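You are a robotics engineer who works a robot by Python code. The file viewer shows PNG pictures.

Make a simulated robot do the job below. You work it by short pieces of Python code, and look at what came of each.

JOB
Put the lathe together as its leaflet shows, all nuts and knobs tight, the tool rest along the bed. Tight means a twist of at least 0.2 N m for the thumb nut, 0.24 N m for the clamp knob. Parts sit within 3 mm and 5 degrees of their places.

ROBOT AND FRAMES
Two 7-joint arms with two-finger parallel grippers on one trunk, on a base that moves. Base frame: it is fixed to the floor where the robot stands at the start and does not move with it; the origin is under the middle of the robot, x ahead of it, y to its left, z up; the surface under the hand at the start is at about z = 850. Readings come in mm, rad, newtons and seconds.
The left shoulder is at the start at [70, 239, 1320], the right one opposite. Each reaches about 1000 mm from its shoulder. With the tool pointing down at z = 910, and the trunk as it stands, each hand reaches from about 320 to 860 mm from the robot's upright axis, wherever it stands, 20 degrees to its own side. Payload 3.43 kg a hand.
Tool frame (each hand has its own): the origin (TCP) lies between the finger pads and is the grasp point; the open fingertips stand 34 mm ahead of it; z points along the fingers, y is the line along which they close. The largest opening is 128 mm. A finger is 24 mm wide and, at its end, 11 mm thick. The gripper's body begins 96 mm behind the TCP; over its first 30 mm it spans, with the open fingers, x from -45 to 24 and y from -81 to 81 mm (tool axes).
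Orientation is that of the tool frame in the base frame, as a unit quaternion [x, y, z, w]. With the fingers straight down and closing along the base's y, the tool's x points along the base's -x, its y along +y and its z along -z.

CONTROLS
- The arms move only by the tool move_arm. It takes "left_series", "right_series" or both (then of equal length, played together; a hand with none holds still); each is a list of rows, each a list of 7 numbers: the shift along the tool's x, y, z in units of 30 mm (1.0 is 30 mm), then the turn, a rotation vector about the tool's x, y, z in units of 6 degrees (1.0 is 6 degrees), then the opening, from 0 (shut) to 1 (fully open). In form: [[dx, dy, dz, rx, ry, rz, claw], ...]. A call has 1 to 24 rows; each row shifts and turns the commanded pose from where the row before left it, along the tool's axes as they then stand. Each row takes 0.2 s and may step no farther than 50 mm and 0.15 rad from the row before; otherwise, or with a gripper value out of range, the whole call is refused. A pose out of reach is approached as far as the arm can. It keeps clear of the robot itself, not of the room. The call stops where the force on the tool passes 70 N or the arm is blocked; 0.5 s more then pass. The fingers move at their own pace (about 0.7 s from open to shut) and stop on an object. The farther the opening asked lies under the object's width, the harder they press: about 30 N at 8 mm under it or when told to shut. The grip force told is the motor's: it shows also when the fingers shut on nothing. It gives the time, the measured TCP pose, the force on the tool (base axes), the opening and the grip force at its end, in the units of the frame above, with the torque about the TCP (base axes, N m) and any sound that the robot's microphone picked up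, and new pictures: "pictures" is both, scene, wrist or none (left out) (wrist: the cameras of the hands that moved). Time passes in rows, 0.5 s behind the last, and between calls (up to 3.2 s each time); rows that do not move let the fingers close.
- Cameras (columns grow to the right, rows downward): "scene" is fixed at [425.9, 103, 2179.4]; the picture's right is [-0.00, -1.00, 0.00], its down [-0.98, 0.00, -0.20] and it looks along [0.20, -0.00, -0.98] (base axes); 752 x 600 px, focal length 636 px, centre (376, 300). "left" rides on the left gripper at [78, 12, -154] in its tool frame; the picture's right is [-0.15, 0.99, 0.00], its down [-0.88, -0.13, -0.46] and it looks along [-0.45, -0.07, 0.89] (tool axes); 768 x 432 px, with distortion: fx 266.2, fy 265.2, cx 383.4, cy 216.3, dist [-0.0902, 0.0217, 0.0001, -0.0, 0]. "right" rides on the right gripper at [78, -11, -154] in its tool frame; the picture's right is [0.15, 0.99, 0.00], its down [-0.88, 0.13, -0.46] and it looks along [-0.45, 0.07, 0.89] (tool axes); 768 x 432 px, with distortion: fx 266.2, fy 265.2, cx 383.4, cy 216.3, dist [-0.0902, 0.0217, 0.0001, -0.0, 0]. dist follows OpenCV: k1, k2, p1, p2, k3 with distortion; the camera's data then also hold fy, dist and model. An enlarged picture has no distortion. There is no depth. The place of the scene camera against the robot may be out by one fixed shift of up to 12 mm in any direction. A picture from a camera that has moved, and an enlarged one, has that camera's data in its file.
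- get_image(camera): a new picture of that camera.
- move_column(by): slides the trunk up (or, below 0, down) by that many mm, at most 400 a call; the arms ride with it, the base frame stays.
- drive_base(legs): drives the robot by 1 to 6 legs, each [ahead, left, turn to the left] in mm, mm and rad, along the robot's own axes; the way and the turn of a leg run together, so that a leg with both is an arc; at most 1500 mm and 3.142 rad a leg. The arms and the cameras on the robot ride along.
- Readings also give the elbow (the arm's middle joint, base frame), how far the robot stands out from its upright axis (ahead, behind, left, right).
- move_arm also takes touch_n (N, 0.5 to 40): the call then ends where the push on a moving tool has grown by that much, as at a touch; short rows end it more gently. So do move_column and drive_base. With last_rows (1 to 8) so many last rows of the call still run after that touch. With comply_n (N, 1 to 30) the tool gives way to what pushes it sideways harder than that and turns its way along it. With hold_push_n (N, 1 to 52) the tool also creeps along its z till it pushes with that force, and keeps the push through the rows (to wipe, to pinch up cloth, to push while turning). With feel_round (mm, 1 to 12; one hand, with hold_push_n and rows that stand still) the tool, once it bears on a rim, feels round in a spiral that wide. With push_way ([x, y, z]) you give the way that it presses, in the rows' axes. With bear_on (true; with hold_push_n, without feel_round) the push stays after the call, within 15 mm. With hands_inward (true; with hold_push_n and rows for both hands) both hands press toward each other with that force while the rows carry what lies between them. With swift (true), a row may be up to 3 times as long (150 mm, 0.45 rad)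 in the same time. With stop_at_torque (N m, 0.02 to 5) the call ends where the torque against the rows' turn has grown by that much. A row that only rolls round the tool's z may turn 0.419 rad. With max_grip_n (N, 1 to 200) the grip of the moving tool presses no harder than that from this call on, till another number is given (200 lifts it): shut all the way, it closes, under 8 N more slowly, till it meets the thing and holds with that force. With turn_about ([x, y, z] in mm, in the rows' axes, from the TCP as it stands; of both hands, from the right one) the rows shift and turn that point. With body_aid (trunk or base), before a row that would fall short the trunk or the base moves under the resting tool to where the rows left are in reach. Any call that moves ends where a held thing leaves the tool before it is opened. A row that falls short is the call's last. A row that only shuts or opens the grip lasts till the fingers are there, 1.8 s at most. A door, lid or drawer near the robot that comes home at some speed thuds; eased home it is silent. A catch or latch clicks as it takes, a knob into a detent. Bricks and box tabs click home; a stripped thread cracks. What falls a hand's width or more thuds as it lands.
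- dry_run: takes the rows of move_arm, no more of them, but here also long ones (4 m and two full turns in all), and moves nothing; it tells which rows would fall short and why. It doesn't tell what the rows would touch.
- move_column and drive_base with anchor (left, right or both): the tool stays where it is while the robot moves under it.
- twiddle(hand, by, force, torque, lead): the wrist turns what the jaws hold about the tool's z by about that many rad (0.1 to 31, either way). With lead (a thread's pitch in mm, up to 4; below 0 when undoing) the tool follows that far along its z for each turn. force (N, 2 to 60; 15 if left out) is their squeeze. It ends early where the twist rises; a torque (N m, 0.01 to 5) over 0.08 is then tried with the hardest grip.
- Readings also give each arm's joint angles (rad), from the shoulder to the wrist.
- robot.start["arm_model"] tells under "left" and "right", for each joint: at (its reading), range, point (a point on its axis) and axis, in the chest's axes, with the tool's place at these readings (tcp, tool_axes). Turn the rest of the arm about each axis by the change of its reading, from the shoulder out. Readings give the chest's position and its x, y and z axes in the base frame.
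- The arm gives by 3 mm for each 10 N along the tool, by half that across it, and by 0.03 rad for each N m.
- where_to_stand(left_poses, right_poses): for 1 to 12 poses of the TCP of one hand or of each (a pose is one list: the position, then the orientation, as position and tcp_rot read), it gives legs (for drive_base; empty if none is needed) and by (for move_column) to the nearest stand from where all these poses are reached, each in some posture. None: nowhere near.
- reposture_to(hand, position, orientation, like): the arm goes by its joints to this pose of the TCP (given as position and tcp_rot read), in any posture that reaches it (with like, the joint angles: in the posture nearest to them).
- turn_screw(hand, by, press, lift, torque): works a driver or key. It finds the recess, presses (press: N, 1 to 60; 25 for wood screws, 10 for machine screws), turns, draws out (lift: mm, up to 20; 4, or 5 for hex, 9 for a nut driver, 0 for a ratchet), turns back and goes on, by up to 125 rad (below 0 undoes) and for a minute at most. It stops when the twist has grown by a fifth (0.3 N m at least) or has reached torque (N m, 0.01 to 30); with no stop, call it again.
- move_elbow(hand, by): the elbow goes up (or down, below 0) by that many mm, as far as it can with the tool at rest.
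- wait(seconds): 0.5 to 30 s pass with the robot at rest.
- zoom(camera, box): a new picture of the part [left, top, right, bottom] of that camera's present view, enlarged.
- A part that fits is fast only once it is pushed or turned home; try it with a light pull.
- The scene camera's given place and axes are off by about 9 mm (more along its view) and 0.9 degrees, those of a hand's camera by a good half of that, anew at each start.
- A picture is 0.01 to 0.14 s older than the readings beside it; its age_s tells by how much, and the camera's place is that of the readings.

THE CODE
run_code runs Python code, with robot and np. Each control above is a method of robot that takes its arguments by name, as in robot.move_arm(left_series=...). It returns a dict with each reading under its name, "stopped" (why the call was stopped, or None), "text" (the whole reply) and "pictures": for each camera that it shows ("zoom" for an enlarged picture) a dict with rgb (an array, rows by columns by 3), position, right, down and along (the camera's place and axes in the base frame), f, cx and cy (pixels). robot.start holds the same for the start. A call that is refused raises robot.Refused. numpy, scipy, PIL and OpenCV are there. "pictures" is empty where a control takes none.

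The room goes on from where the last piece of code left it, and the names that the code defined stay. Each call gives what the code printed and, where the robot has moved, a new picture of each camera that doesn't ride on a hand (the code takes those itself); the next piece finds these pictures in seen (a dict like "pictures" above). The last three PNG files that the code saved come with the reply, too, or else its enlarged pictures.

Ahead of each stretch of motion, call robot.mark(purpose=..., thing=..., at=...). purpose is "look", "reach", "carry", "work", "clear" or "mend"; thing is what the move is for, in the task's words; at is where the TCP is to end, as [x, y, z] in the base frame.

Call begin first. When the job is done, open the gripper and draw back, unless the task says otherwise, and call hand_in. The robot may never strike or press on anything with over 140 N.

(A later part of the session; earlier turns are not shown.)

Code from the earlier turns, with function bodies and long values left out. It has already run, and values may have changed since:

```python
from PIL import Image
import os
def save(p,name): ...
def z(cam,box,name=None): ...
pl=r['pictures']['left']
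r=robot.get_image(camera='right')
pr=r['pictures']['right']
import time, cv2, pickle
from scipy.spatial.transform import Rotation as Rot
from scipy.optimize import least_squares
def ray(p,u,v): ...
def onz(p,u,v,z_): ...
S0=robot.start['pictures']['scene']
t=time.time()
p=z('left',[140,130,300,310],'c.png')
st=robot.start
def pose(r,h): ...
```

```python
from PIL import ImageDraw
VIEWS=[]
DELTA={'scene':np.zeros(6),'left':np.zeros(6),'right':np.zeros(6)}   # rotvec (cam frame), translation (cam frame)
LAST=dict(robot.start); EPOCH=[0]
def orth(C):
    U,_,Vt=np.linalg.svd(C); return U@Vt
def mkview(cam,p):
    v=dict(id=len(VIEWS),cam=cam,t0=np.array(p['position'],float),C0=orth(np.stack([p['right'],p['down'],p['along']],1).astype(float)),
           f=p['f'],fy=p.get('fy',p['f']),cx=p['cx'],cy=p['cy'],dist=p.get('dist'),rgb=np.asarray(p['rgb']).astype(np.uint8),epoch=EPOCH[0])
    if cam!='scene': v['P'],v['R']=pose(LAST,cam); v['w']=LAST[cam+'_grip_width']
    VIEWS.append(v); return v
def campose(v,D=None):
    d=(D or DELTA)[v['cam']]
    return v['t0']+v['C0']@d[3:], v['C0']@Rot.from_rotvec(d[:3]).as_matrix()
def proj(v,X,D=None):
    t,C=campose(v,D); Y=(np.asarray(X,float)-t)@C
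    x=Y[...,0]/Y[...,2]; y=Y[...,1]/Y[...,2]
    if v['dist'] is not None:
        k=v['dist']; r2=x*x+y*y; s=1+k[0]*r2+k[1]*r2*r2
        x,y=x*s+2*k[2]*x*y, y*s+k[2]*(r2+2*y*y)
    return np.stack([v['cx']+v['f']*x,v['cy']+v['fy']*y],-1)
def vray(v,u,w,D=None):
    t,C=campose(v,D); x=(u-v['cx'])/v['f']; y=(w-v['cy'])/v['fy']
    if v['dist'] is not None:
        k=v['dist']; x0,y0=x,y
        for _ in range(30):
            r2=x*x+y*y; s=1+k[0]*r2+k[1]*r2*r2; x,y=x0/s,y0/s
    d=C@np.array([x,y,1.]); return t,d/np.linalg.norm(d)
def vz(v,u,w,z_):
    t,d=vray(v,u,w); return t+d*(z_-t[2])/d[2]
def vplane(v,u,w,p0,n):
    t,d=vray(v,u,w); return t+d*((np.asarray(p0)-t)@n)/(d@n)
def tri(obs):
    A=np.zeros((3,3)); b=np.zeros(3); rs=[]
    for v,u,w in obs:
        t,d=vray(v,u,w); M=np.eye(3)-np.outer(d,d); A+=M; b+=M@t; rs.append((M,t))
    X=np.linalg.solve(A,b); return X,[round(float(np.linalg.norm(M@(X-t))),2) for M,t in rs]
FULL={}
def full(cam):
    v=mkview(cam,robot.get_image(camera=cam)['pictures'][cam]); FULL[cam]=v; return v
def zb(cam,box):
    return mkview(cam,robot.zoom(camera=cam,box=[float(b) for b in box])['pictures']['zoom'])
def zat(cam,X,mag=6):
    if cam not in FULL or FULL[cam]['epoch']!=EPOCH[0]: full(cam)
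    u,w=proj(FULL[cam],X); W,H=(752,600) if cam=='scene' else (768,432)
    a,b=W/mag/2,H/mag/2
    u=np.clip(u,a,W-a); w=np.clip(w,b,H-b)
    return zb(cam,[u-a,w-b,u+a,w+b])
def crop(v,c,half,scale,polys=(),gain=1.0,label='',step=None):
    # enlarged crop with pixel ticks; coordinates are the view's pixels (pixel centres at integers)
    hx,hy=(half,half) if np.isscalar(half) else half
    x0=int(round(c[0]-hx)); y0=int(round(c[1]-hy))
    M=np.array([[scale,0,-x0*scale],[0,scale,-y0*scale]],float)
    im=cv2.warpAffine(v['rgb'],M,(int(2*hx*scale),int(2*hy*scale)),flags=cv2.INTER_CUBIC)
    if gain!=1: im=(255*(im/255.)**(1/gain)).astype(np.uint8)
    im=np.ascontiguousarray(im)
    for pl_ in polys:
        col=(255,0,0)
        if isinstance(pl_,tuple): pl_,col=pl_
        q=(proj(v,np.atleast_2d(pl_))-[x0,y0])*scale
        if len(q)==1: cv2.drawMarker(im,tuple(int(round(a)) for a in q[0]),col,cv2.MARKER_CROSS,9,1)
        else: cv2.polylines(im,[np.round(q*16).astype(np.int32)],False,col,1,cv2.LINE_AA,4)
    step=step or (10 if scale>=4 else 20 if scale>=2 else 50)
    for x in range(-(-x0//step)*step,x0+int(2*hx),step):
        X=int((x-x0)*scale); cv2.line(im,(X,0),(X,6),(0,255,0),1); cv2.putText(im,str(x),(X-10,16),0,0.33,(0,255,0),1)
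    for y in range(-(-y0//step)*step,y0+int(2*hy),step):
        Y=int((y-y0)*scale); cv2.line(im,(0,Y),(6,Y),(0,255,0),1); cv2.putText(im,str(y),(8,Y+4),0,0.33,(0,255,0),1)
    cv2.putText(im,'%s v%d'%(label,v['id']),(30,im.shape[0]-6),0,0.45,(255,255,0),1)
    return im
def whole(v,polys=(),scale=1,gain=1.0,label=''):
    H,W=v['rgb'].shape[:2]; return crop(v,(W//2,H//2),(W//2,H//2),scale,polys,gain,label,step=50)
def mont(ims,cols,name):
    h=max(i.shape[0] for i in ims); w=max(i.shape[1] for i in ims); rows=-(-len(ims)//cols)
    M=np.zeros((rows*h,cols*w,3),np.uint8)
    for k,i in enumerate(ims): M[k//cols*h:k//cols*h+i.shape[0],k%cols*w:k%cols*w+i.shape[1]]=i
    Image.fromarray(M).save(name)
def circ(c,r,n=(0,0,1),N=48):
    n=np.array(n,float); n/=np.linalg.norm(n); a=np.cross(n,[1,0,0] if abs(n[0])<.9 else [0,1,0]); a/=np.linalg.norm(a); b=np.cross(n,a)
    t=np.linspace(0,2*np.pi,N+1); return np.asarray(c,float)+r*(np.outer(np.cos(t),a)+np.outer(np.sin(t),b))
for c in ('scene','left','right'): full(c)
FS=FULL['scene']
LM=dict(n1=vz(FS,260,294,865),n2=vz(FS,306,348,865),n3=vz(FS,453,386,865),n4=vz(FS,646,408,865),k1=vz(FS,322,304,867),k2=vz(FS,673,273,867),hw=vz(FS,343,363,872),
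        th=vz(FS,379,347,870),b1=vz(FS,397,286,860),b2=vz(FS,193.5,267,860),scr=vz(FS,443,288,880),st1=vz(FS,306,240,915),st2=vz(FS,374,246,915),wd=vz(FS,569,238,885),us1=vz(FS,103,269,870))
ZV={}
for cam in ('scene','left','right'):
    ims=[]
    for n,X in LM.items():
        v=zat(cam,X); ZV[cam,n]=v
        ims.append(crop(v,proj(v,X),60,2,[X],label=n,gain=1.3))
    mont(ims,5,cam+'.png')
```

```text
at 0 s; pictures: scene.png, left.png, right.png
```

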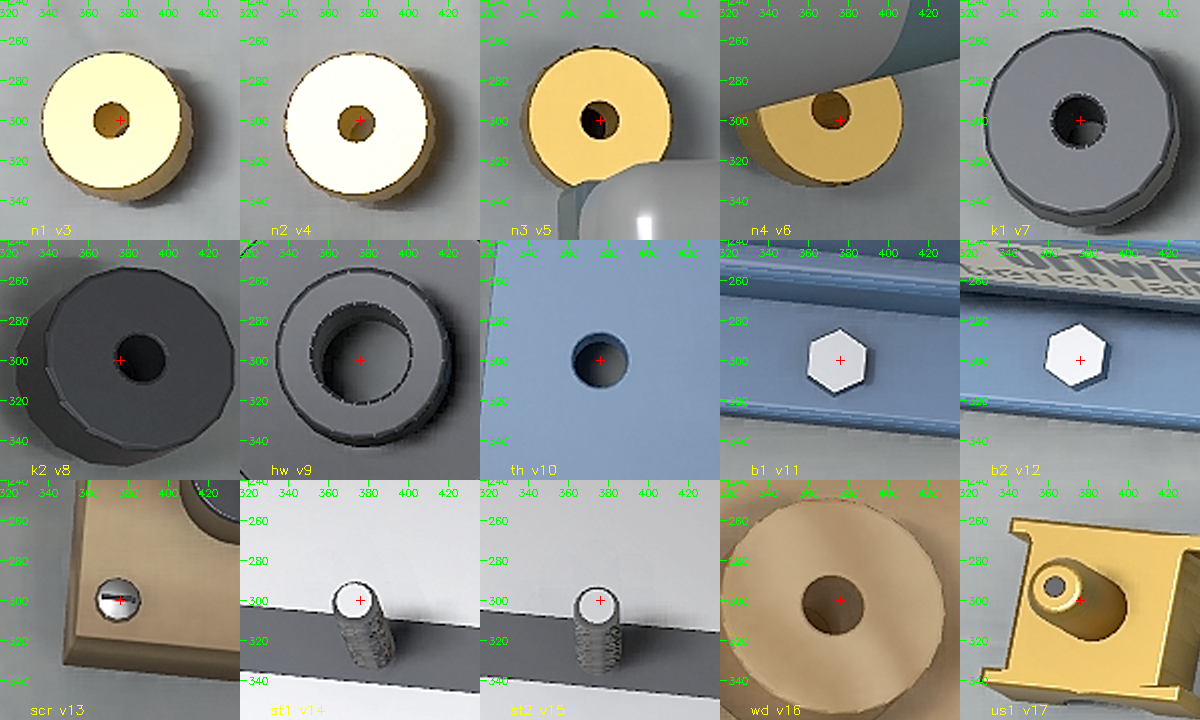

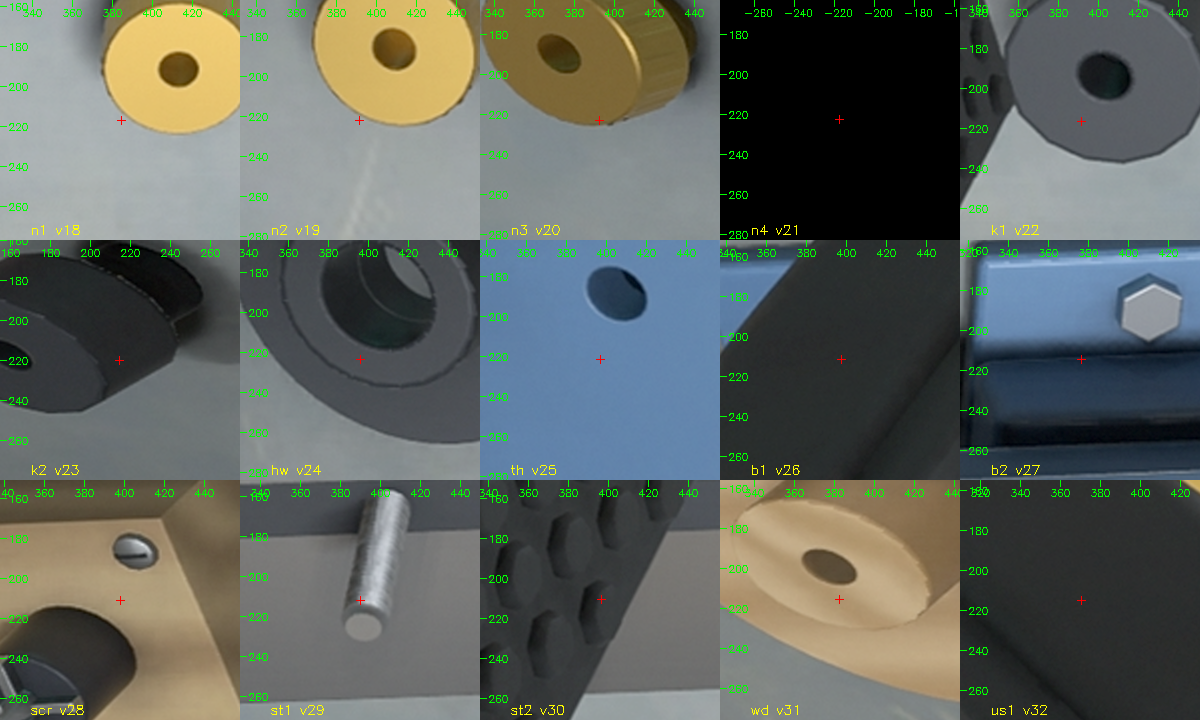

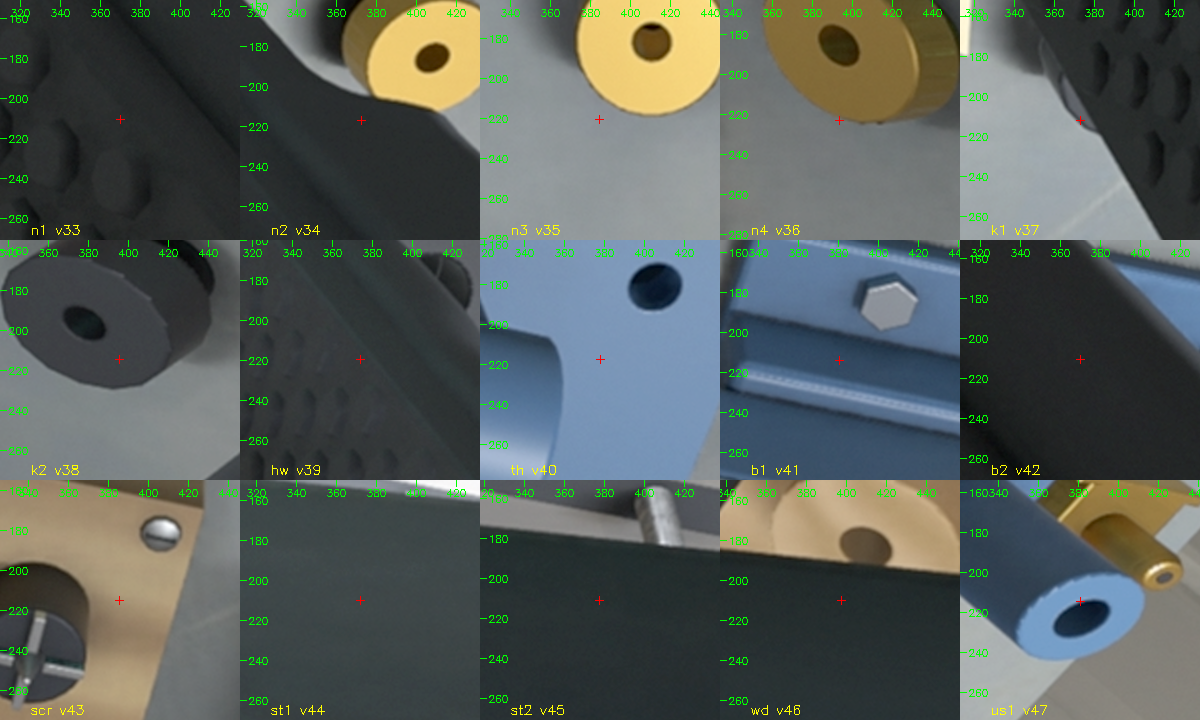

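```python
from scipy.ndimage import map_coordinates, gaussian_filter
META={}; LAYOUT={}
_crop=crop
def crop(v,c,half,scale,polys=(),gain=1.0,label='',step=None):
    im=_crop(v,c,half,scale,polys,gain,label,step)
    hx,hy=(half,half) if np.isscalar(half) else half
    META[id(im)]=(v,int(round(c[0]-hx)),int(round(c[1]-hy)),scale); return im
_mont=mont
def mont(ims,cols,name):
    _mont(ims,cols,name); h=max(i.shape[0] for i in ims); w=max(i.shape[1] for i in ims)
    LAYOUT[name]=[(k%cols*w,k//cols*h,w,h)+META[id(i)] for k,i in enumerate(ims)]
def pick(name,x,y):
    for X0,Y0,w,h,v,x0,y0,s in LAYOUT[name]:
        if X0<=x<X0+w and Y0<=y<Y0+h: return v,x0+(x-X0)/s,y0+(y-Y0)/s
def smooth(v):
    if 'sm' not in v: v['sm']=gaussian_filter(v['rgb'].astype(np.float32),(0.8,0.8,0))
    return v['sm']
def edges(v,q,n,k,pol=0):
    s=np.arange(-k-1,k+1.01,0.25); sm=smooth(v)
    pts=q[:,None,:]+s[None,:,None]*n[:,None,:]
    I=np.stack([map_coordinates(sm[...,c],[pts[...,1],pts[...,0]],order=1,mode='nearest') for c in range(3)],-1)
    G=I[:,8:]-I[:,:-8]; g=np.linalg.norm(G,axis=-1) if pol==0 else np.maximum(pol*G.sum(-1),0)
    ss=s[4:-4]; g=g*np.exp(-0.5*(ss/(1.3*k))**2)
    j=g.argmax(1); gm=g.max(1)
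    o=[]
    for a in range(len(q)):
        lo,hi=max(j[a]-3,0),min(j[a]+4,len(ss)); w=np.maximum(g[a,lo:hi]-0.7*gm[a],0)+1e-9; o.append((w*ss[lo:hi]).sum()/w.sum())
    return q+np.array(o)[:,None]*n,gm
def fitcirc(v,u,w,X,r,n=(0,0,1),ks=(5,3,2),arc=None,pol=0,fixr=False):
    # circle lying in the plane through X with normal n, first guess of its centre at pixel (u,w)
    n=np.array(n,float); n/=np.linalg.norm(n); c=vplane(v,u,w,X,n)
    a=np.cross(n,[1,0,0] if abs(n[0])<.9 else [0,1,0]); a/=np.linalg.norm(a); b=np.cross(n,a)
    t=np.linspace(0,2*np.pi,72,endpoint=False); E=np.outer(np.cos(t),a)+np.outer(np.sin(t),b); T=np.outer(-np.sin(t),a)+np.outer(np.cos(t),b)
    for k in ks:
        q=proj(v,c+r*E); tq=proj(v,c+r*E+0.01*T)-q; nn=np.stack([tq[:,1],-tq[:,0]],1); nn/=np.linalg.norm(nn,axis=1)[:,None]
        qc=proj(v,c); nn*=np.sign(((q-qc)*nn).sum(1))[:,None]
        m=np.ones(len(t),bool)
        if arc is not None:
            ang=np.degrees(np.arctan2(q[:,1]-qc[1],q[:,0]-qc[0])); m=((ang-arc[0])%360)<=((arc[1]-arc[0])%360)
        e,g=edges(v,q,nn,k,pol); wt=np.clip(g/np.median(g[m]),0,1)*m
        f=lambda x:((proj(v,c+x[0]*a+x[1]*b+(r+(0 if fixr else x[2]))*E)-e)*nn).sum(1)*wt
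        s=least_squares(f,np.zeros(3),loss='soft_l1',f_scale=0.4); c=c+s.x[0]*a+s.x[1]*b; r+=0 if fixr else s.x[2]
    return dict(v=v,uv=proj(v,c),c=c,r=r,n=n,err=float(np.median(np.abs(s.fun[m]))))
def showfit(f,label='',half=None,size=240,gain=1.3):
    q=proj(f['v'],circ(f['c'],f['r'],f['n'])); half=half or max(20,int(np.abs(q-f['uv']).max()*1.4))
    return crop(f['v'],f['uv'],half,size/2/half,[circ(f['c'],f['r'],f['n']),f['c']],gain=gain,label='%s r%.2f e%.2f'%(label,f['r'],f['err']))
# relayout the three montages
for cam in ('scene','left','right'):
    ims=[crop(ZV[cam,n],proj(ZV[cam,n],X),60,2) for n,X in LM.items()]
    mont(ims,5,'/tmp/'+cam+'.png')
G={'scene':dict(n1=(111,120,3.2),n2=(356,123,3.2),n3=(600,120,3.2),n4=(831,110,3.2),k1=(1078,121,4.5),k2=(141,359,4.3),hw=(361,353,9),th=(600,361,5),b1=(836,361,0),b2=(1075,355,0),scr=(118,599,3.7),st1=(354,600,3),st2=(596,605,3),wd=(833,605,5),us1=(1055,587,1.7)),
 'left':dict(n1=(178,69,3.2),n2=(394,49,3.2),n3=(559,53,3.2),k1=(1104,76,4.5),hw=(378,293,9),th=(617,293,5),b2=(1152,312,0),scr=(135,551,3.7),st1=(363,627,3),wd=(829,566,5)),
 'right':dict(n2=(432,57,3.2),n3=(651,41,3.2),n4=(839,45,3.2),k2=(84,323,4.3),th=(655,287,5),b1=(888,306,0),scr=(160,533,3.7),wd=(866,546,5),us1=(1164,577,1.7))}
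OBS={}
ims=[]
for cam in G:
    for n,(x,y,r) in G[cam].items():
        v,u,w=pick('/tmp/'+cam+'.png',x,y)
        if r:
            f=fitcirc(v,u,w,LM[n],r,ks=(3,2,2)); ims.append(showfit(f,n,size=160)); u,w=f['uv']
        OBS.setdefault(n,[]).append((v,u,w))
mont(ims,8,'a.png')
for n in OBS:
    if len(OBS[n])>1: print(n,*tri(OBS[n]))
ims=[]
for h in ('left','right'):
    P,R=pose(LAST,h)
    for sy in (-1,1):
        X=P+R@[0,64*sy,34]; v=zat(h,X); ZV[h,sy]=v
        fr=np.array([[12,64*sy,0],[12,64*sy,34],[-12,64*sy,34],[-12,64*sy,0]])@R.T+P
        ims.append(crop(v,proj(v,X),(130,130),2.2,[fr],gain=2.0,label=h))
mont(ims,2,'b.png')
```

```text
n1 [712.87 355.31 834.81] [0.99, 0.99]
n2 [583.21 254.21 861.3 ] [9.18, 1.91, 7.42]
n3 [502.91 -52.05 867.35] [9.24, 3.31, 6.81]
n4 [ 463.16 -458.17  842.58] [6.28, 6.28]
k1 [685.21 216.71 850.37] [1.57, 1.57]
k2 [ 749.55 -539.78  856.83] [3.47, 3.47]
hw [557.22 170.12 856.74] [4.44, 4.44]
th [585.08 100.25 863.46] [8.59, 2.15, 7.29]
b1 [723.14  63.24 845.06] [6.39, 6.39]
b2 [775.86 507.29 830.29] [4.96, 4.96]
scr [710.79 -36.   870.98] [6.5, 2.76, 6.66]
st1 [807.31 247.91 922.89] [1.2, 1.2]
wd [ 817.16 -307.24  878.53] [4.92, 3.76, 4.81]
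us1 [753.56 687.59 874.07] [8.34, 8.34]
at 0 s; pictures: right.png, a.png, b.png
```

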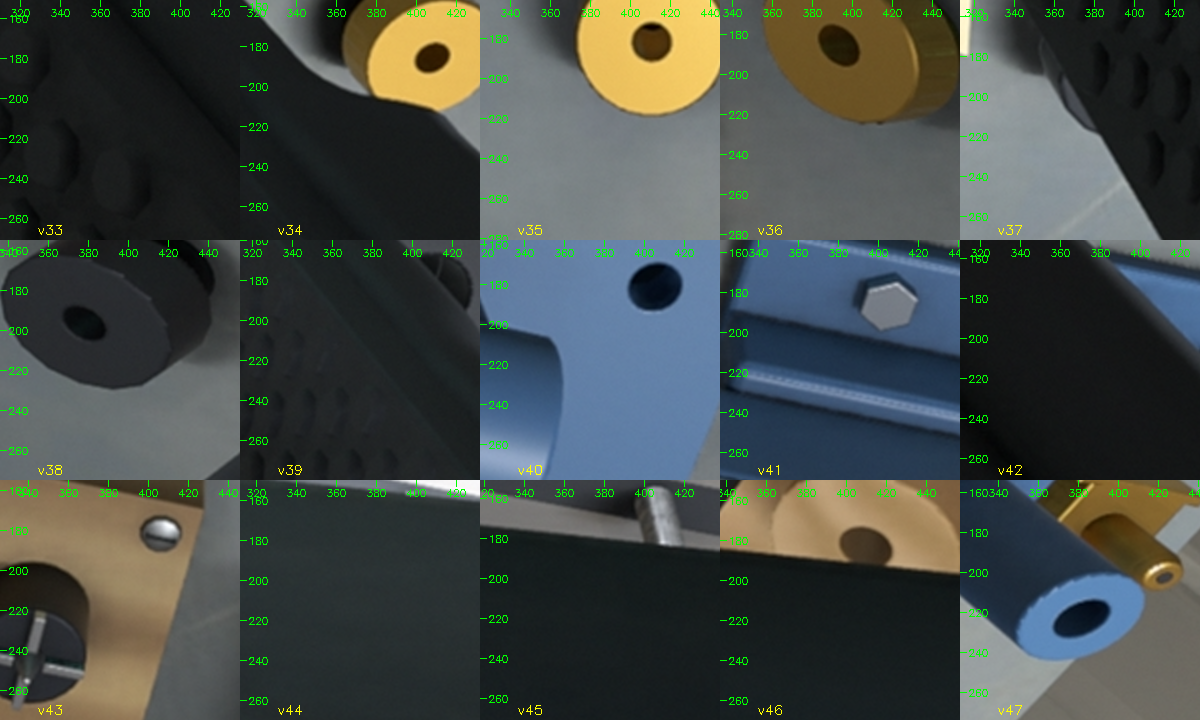

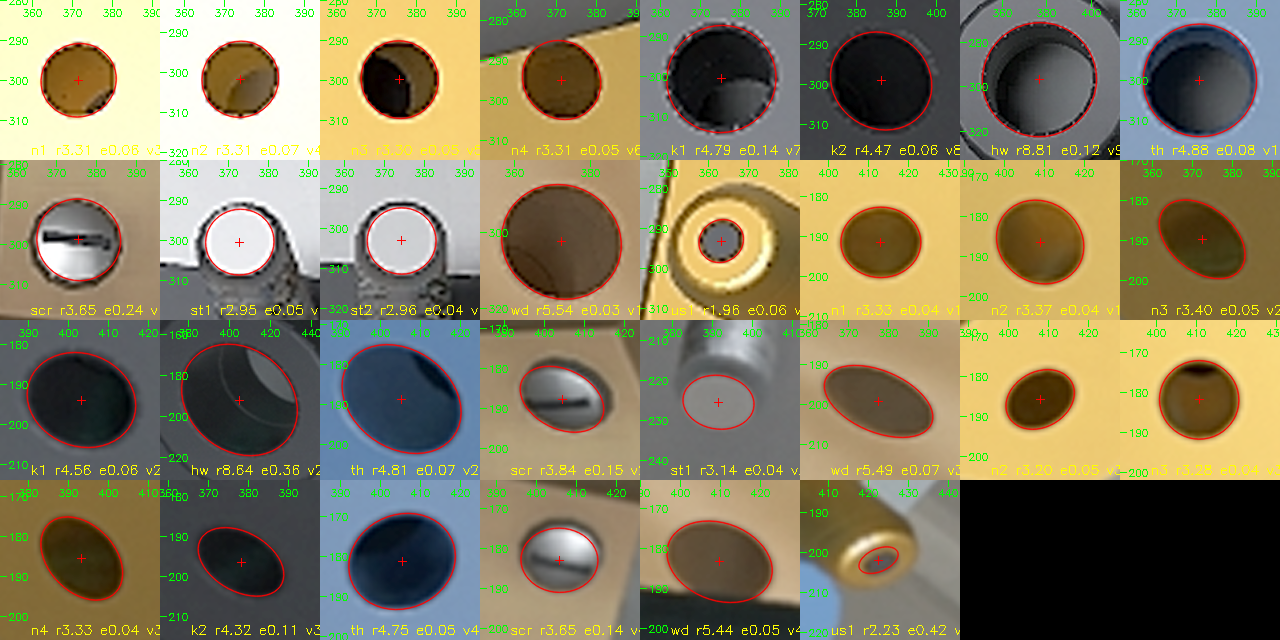

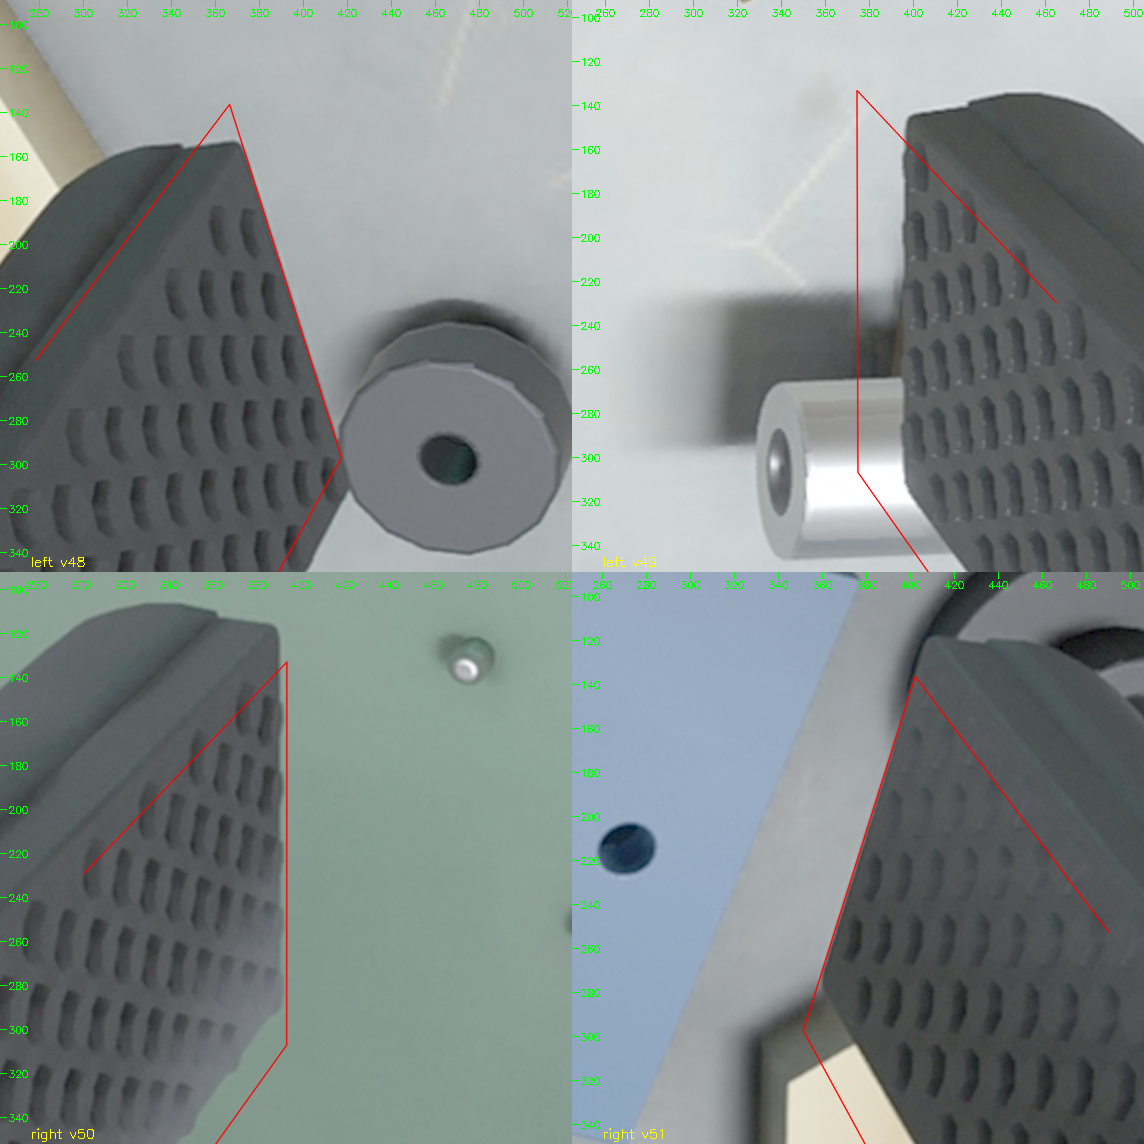

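```python
FOBS=[]
for (x,y,sx,sy) in [(240,143,1,-1),(350,492,-1,-1),(906,116,1,1),(904,486,-1,1),(278,625,1,-1),(283,1005,-1,-1),(930,636,1,1),(822,983,-1,1)]:
    FOBS.append(pick('b.png',x,y)+(sx,sy))
SAMEZ=[('n1','n2'),('n1','n3'),('n1','n4'),('b1','b2'),('st1','st2')]
FG=np.array([12,0,34.]); PTS={}; EP={}
ZFIX=[]
def campose(v,D=None,E=None):
    d=(D or DELTA)[v['cam']]
    t=v['t0']+v['C0']@d[3:]; C=v['C0']@Rot.from_rotvec(d[:3]).as_matrix()
    e=(EP if E is None else E).get((v['cam'],v['epoch']))
    if e is not None:
        t=t+e[3:]; C=Rot.from_rotvec(e[:3]).as_matrix()@C
    return t,C
def projc(v,t,C,X):
    Y=(np.asarray(X,float)-t)@C; x=Y[...,0]/Y[...,2]; y=Y[...,1]/Y[...,2]
    return np.stack([v['cx']+v['f']*x,v['cy']+v['fy']*y],-1)
def BA(verbose=True,sp=0.25,sr=0.0006,fsig=2.0):
    global FG
    names=[n for n in OBS if len(OBS[n])>1 or any(n in s for s in SAMEZ)]
    eps=sorted({(o[0]['cam'],o[0]['epoch']) for n in names for o in OBS[n] if o[0]['cam']!='scene'})
    for n in names:
        if n not in PTS: PTS[n]=tri(OBS[n])[0] if len(OBS[n])>1 else LM[n].copy()
    x0=np.concatenate([DELTA['scene'],DELTA['left'],DELTA['right'],FG]+[EP.get(e,np.zeros(6)) for e in eps]+[PTS[n] for n in names])
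    def un(x):
        D=dict(scene=x[:6],left=x[6:12],right=x[12:18]); fg=x[18:21]; k=21
        E={e:x[k+6*i:k+6*i+6] for i,e in enumerate(eps)}; k+=6*len(eps)
        return D,fg,E,{n:x[k+3*i:k+3*i+3] for i,n in enumerate(names)}
    def res(x,split=False):
        D,fg,E,Pn=un(x); r=[]; cache={}; lab=[]
        for n in names:
            for v,u,w in OBS[n]:
                key=(v['cam'],v['epoch'])
                if key not in cache: cache[key]=campose(v,D,E)
                r.append((projc(v,*cache[key],Pn[n])-[u,w])/0.7); lab.append((n,v['cam'],v['epoch']))
        for v,u,w,sx,sy in FOBS:
            X=v['P']+v['R']@np.array([fg[0]*sx,(v['w']/2+fg[1])*sy,fg[2]])
            r.append((projc(v,*campose(v,D,{}),X)-[u,w])/fsig); lab.append(('fing',v['cam'],v['epoch']))
        if split: return r,lab
        r.append(D['scene']/[.01,.01,.01,7,7,9]); r.append(D['left']/[.006,.006,.006,3,3,4]); r.append(D['right']/[.006,.006,.006,3,3,4])
        r.append((fg-[12,0,34])/[.5,.5,.4])
        for e in eps: r.append(E[e]/[sr,sr,sr,sp,sp,sp])
        r.append(np.array([(Pn[a][2]-Pn[b][2])/0.1 for a,b in SAMEZ if a in Pn and b in Pn]))
        r.append(np.array([(Pn[a][2]-zz)/s for a,zz,s in ZFIX]))
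        return np.concatenate(r)
    s=least_squares(res,x0,loss='soft_l1',f_scale=2.0,x_scale='jac')
    D,FG,E,Pn=un(s.x); DELTA.update(D); EP.update(E); PTS.update(Pn)
    cov=np.linalg.inv(s.jac.T@s.jac); sd=np.sqrt(np.diag(cov))
    if verbose:
        print('cost',s.cost,'FG',FG)
        for i,c in enumerate(('scene','left','right')): print(c,np.degrees(D[c][:3]),D[c][3:],'+-',np.degrees(sd[6*i:6*i+3]),sd[6*i+3:6*i+6])
        k=21+6*len(eps)
        for i,n in enumerate(names): print(n,Pn[n],sd[k+3*i:k+3*i+3],len(OBS[n]))
        r,lab=res(s.x,True)
        print([(l,np.round(a,1).tolist()) for a,l in zip(r,lab) if np.linalg.norm(a)>1.5])
        print({e:np.round(np.r_[E[e][:3]*1000,E[e][3:]],2).tolist() for e in eps[-12:]})
BA()
```

```text
cost 7.024818945334364 FG [11.65  0.16 33.97]
scene [-0.28 -0.21  0.22] [-4.17  4.83 -9.24] +- [0.22 0.12 0.07] [2.82 4.68 2.31]
left [-0.12  0.34  0.28] [-3.02 -2.31  3.07] +- [0.2  0.08 0.07] [0.35 0.75 1.43]
right [0.04 0.37 0.35] [-1.91  2.45  1.57] +- [0.18 0.11 0.08] [0.45 0.67 1.44]
n1 [694.61 358.75 867.91] [1.39 0.58 1.57] 2
n2 [578.49 258.51 867.9 ] [1.19 0.49 1.57] 3
n3 [498.76 -46.03 867.91] [1.15 0.66 1.57] 3
n4 [ 453.58 -437.22  867.9 ] [1.33 1.54 1.58] 2
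k1 [671.27 225.44 871.83] [1.25 0.54 1.72] 2
k2 [ 734.   -522.68  871.84] [1.5  1.89 2.4 ] 2
hw [547.95 180.06 874.05] [1.15 0.51 1.61] 2
th [580.24 105.77 867.65] [1.16 0.54 1.58] 3
b1 [711.86  67.02 859.56] [1.31 0.66 1.88] 2
b2 [757.57 504.79 859.56] [1.48 0.85 1.88] 2
scr [704.09 -29.97 874.67] [1.23 0.74 1.83] 3
st1 [791.98 254.53 937.66] [1.26 0.6  1.73] 2
st2 [777.35 115.22 937.66] [1.22 0.67 1.73] 1
wd [ 809.22 -299.88  879.47] [1.48 1.34 2.37] 3
us1 [751.41 695.36 877.6 ] [1.75 1.48 2.5 ] 2
[]
{('left', 0): [0.01, -0.05, 0.1, 0.01, -0.01, -0.02], ('right', 0): [0.12, 0.04, -0.06, -0.01, 0.01, 0.02]}
at 0 s; pictures: none, as the robot has not moved
```

```python
def setframe():
    global O,U,V,LR
    O=np.r_[PTS['st1'][:2],0]; U=np.r_[(PTS['st2']-PTS['st1'])[:2],0]; U/=np.linalg.norm(U); V=np.array([-U[1],U[0],0]); LR=np.stack([U,V,[0,0,1]],1)
setframe()
def W(*a):
    a=np.array(a[0] if len(a)==1 else a,float); return a@LR.T+O
def L(X): return (np.asarray(X,float)-O)@LR
print(U,V,np.degrees(np.arctan2(V[1],V[0])))
for n in PTS: print(n,L(PTS[n]))
vs1=zb('scene',[140,180,265,280]); vl1=zb('left',[385,235,513,307]); vl2=zb('left',[385,262,513,334])
mont([whole(vs1,scale=1.5,gain=1.2)],1,'a.png')
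mont([whole(vl1,scale=1.5,gain=1.2)],1,'b.png')
vr1=zb('right',[570,225,698,297]); vr2=zb('right',[550,260,678,332])
mont([whole(vr1,scale=1.3,gain=1.2),whole(vr2,scale=1.3,gain=1.2)],1,'c.png')
```

```text
[-0.1  -0.99  0.  ] [ 0.99 -0.1   0.  ] -5.996325116495067
n1 [ -93.48 -107.73  867.91]
n2 [  18.35 -212.74  867.9 ]
n3 [ 329.54 -260.22  867.91]
n4 [ 723.31 -264.29  867.9 ]
k1 [  41.53 -117.01  871.83]
k2 [779.01  23.53 871.84]
hw [  99.55 -234.92  874.05]
th [ 170.07 -195.05  867.65]
b1 [194.85 -60.1  859.56]
b2 [-245.3   -60.37  859.56]
scr [292.12 -57.69 874.67]
st1 [  0.     0.   937.66]
st2 [140.07  -0.   937.66]
wd [549.57  75.05 879.47]
us1 [-434.19  -86.4   877.6 ]
at 0 s; pictures: a.png, b.png, c.png
```

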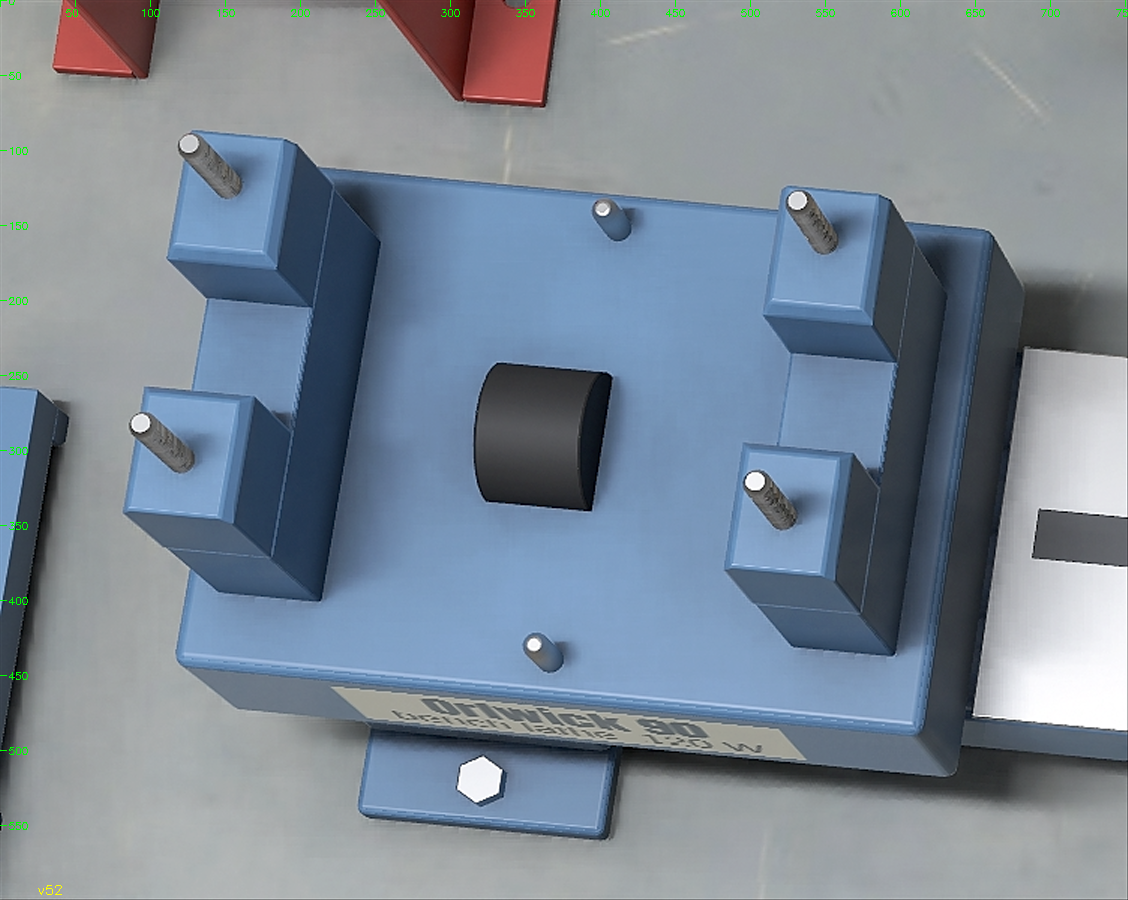

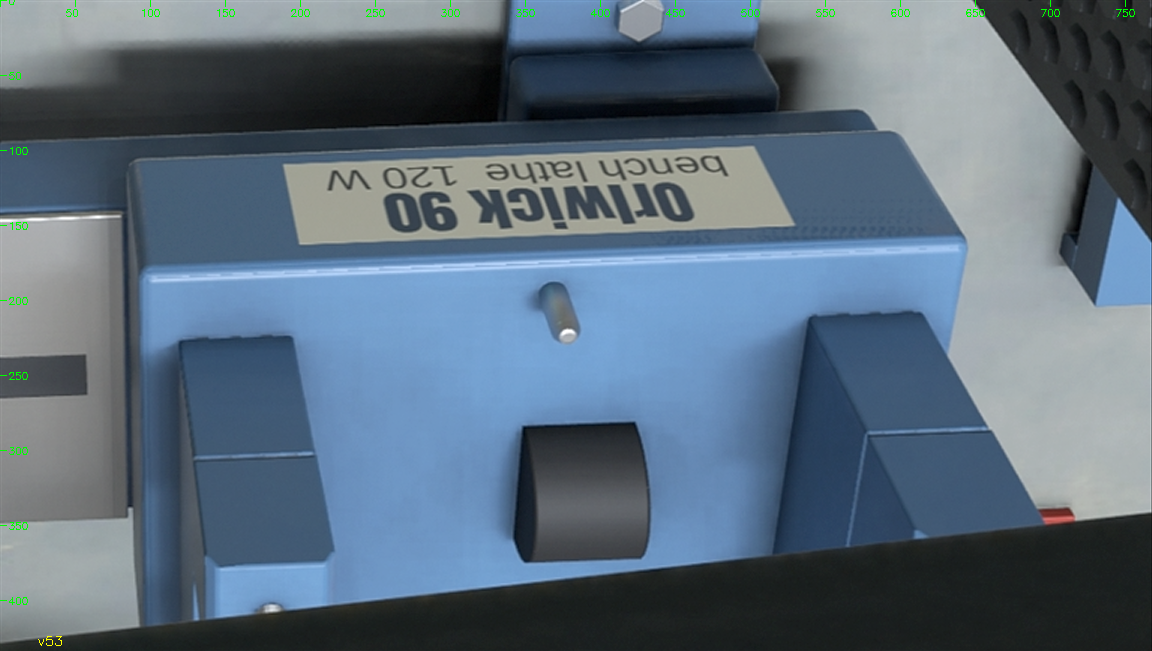

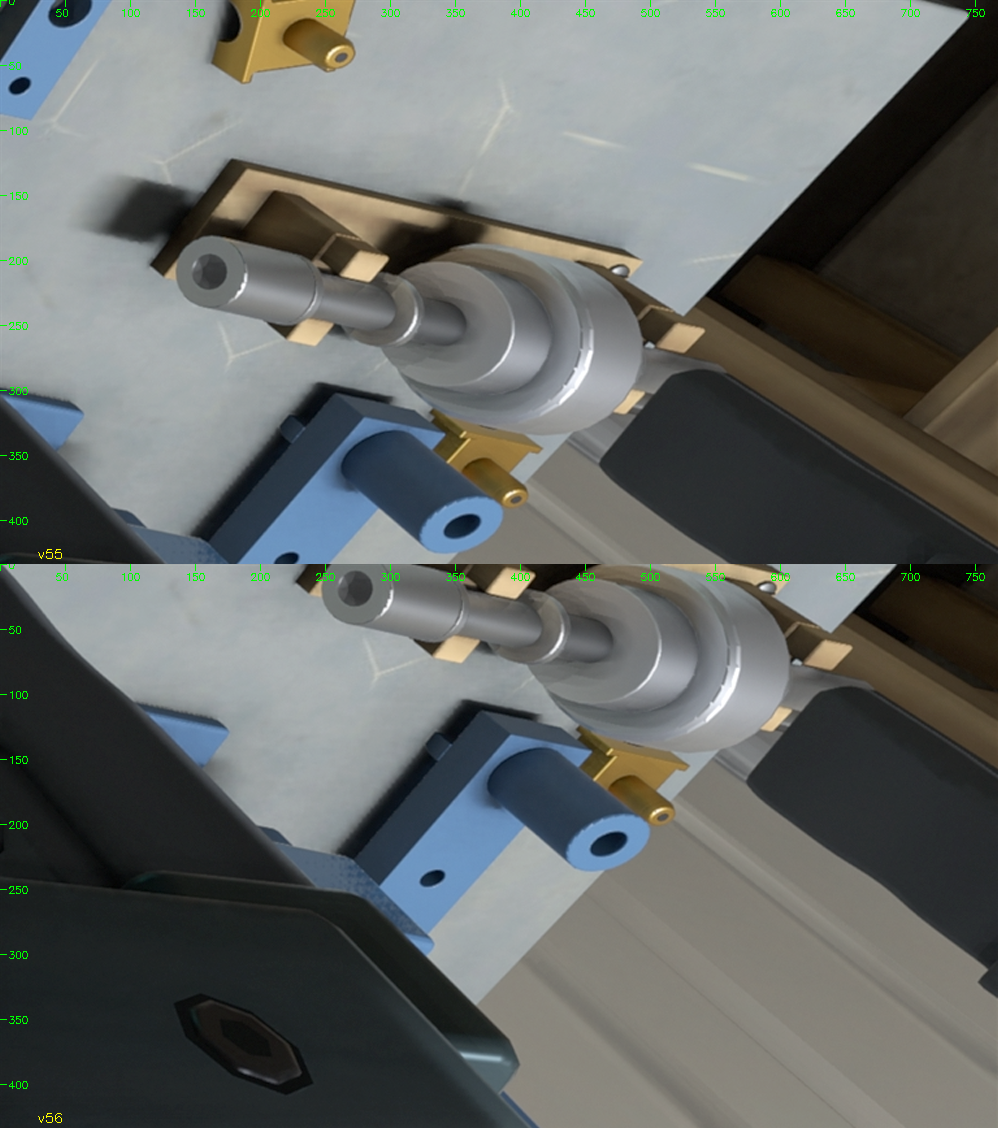

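```python
from scipy.optimize import brentq
def sym(a,b):
    # two picks mirrored about the bed's middle plane at the same height
    f=lambda z_: L(vz(*a,z_))[1]+L(vz(*b,z_))[1]
    z_=brentq(f,700,1300); return L(vz(*a,z_)),L(vz(*b,z_))
A=lambda x,y:pick('a.png',x,y); B=lambda x,y:pick('b.png',x,y); Cc=lambda x,y:pick('c.png',x,y)
for n,(x,y) in dict(sLB=(189,144),sLF=(141,423),sRB=(798,201),sRF=(755,481)).items():
    f=fitcirc(*A(x,y),[0,0,1030],2.2,ks=(2,2)); OBS[n]=[(f['v'],*f['uv'])]; print(n,f['r'],f['err'])
print('studs L',sym(OBS['sLB'][0],OBS['sLF'][0])); print('studs R',sym(OBS['sRB'][0],OBS['sRF'][0]))
print('pins',sym(A(603,208),A(534,645))); X,e=tri([A(534,645),B(567,335)]); print('pin front',L(X),e)
print('stud foot R',sym(A(824,242),A(783,517)))
print('slot floor R',sym(A(895,360),A(880,487)))
for n,a,b in [('pillar R foot front-right',(894,655),(180,339)),('pillar R foot front-left',(792,647),(293,335)),('R seam right',(863,613),(194,458)),('R top right',(836,580),(207,562)),('L foot right',(320,600),(810,316)),('deck front right',(920,730),(143,272))]:
    X,e=tri([A(*a),B(*b)]); print(n,L(X),e)
X,e=tri([A(783,517),B(270,609)]); print(L(X),e)
vs2=zb('scene',[80,205,205,305]); vs3=zb('scene',[350,300,475,400])
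vl3=zb('left',[145,148,273,220]); vr3=zb('right',[360,160,488,232])
mont([whole(vs2,scale=1.5,gain=1.2)],1,'d.png')
mont([whole(vs3,scale=1.5,gain=1.2)],1,'e.png')
mont([whole(vl3,scale=1.3,gain=1.2),whole(vr3,scale=1.3,gain=1.2)],1,'f.png')
```

```text
sLB 1.9610668130697244 0.03760409989333432
sLF 1.9640614789977027 0.04570828643038276
sRB 1.976853247207952 0.03287649490509805
sRF 1.9635887702773853 0.06459322175295212
studs L (array([-269.82,   30.99, 1038.7 ]), array([-269.83,  -30.99, 1038.7 ]))
studs R (array([-139.71,   30.98, 1038.87]), array([-139.67,  -30.98, 1038.87]))
pins (array([-205.23,   51.23,  960.55]), array([-205.15,  -51.23,  960.55]))
pin front [-204.82  -51.51  961.72] [0.03, 0.03]
stud foot R (array([-139.97,   30.96, 1012.75]), array([-139.88,  -30.96, 1012.75]))
slot floor R (array([-128.15,   14.55,  985.3 ]), array([-127.34,  -14.55,  985.3 ]))
pillar R foot front-right [-128.56  -42.36  947.49] [0.04, 0.04]
pillar R foot front-left [-151.71  -42.82  947.98] [0.27, 0.27]
R seam right [-128.05  -42.43  982.83] [0.41, 0.41]
R top right [-127.81  -42.93 1010.64] [0.62, 0.62]
L foot right [-258.86  -42.38  947.65] [0.07, 0.07]
deck front right [-121.04  -58.39  945.24] [0.2, 0.2]
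[-140.25  -30.48 1010.87] [0.15, 0.15]
at 0 s; pictures: d.png, e.png, f.png
```

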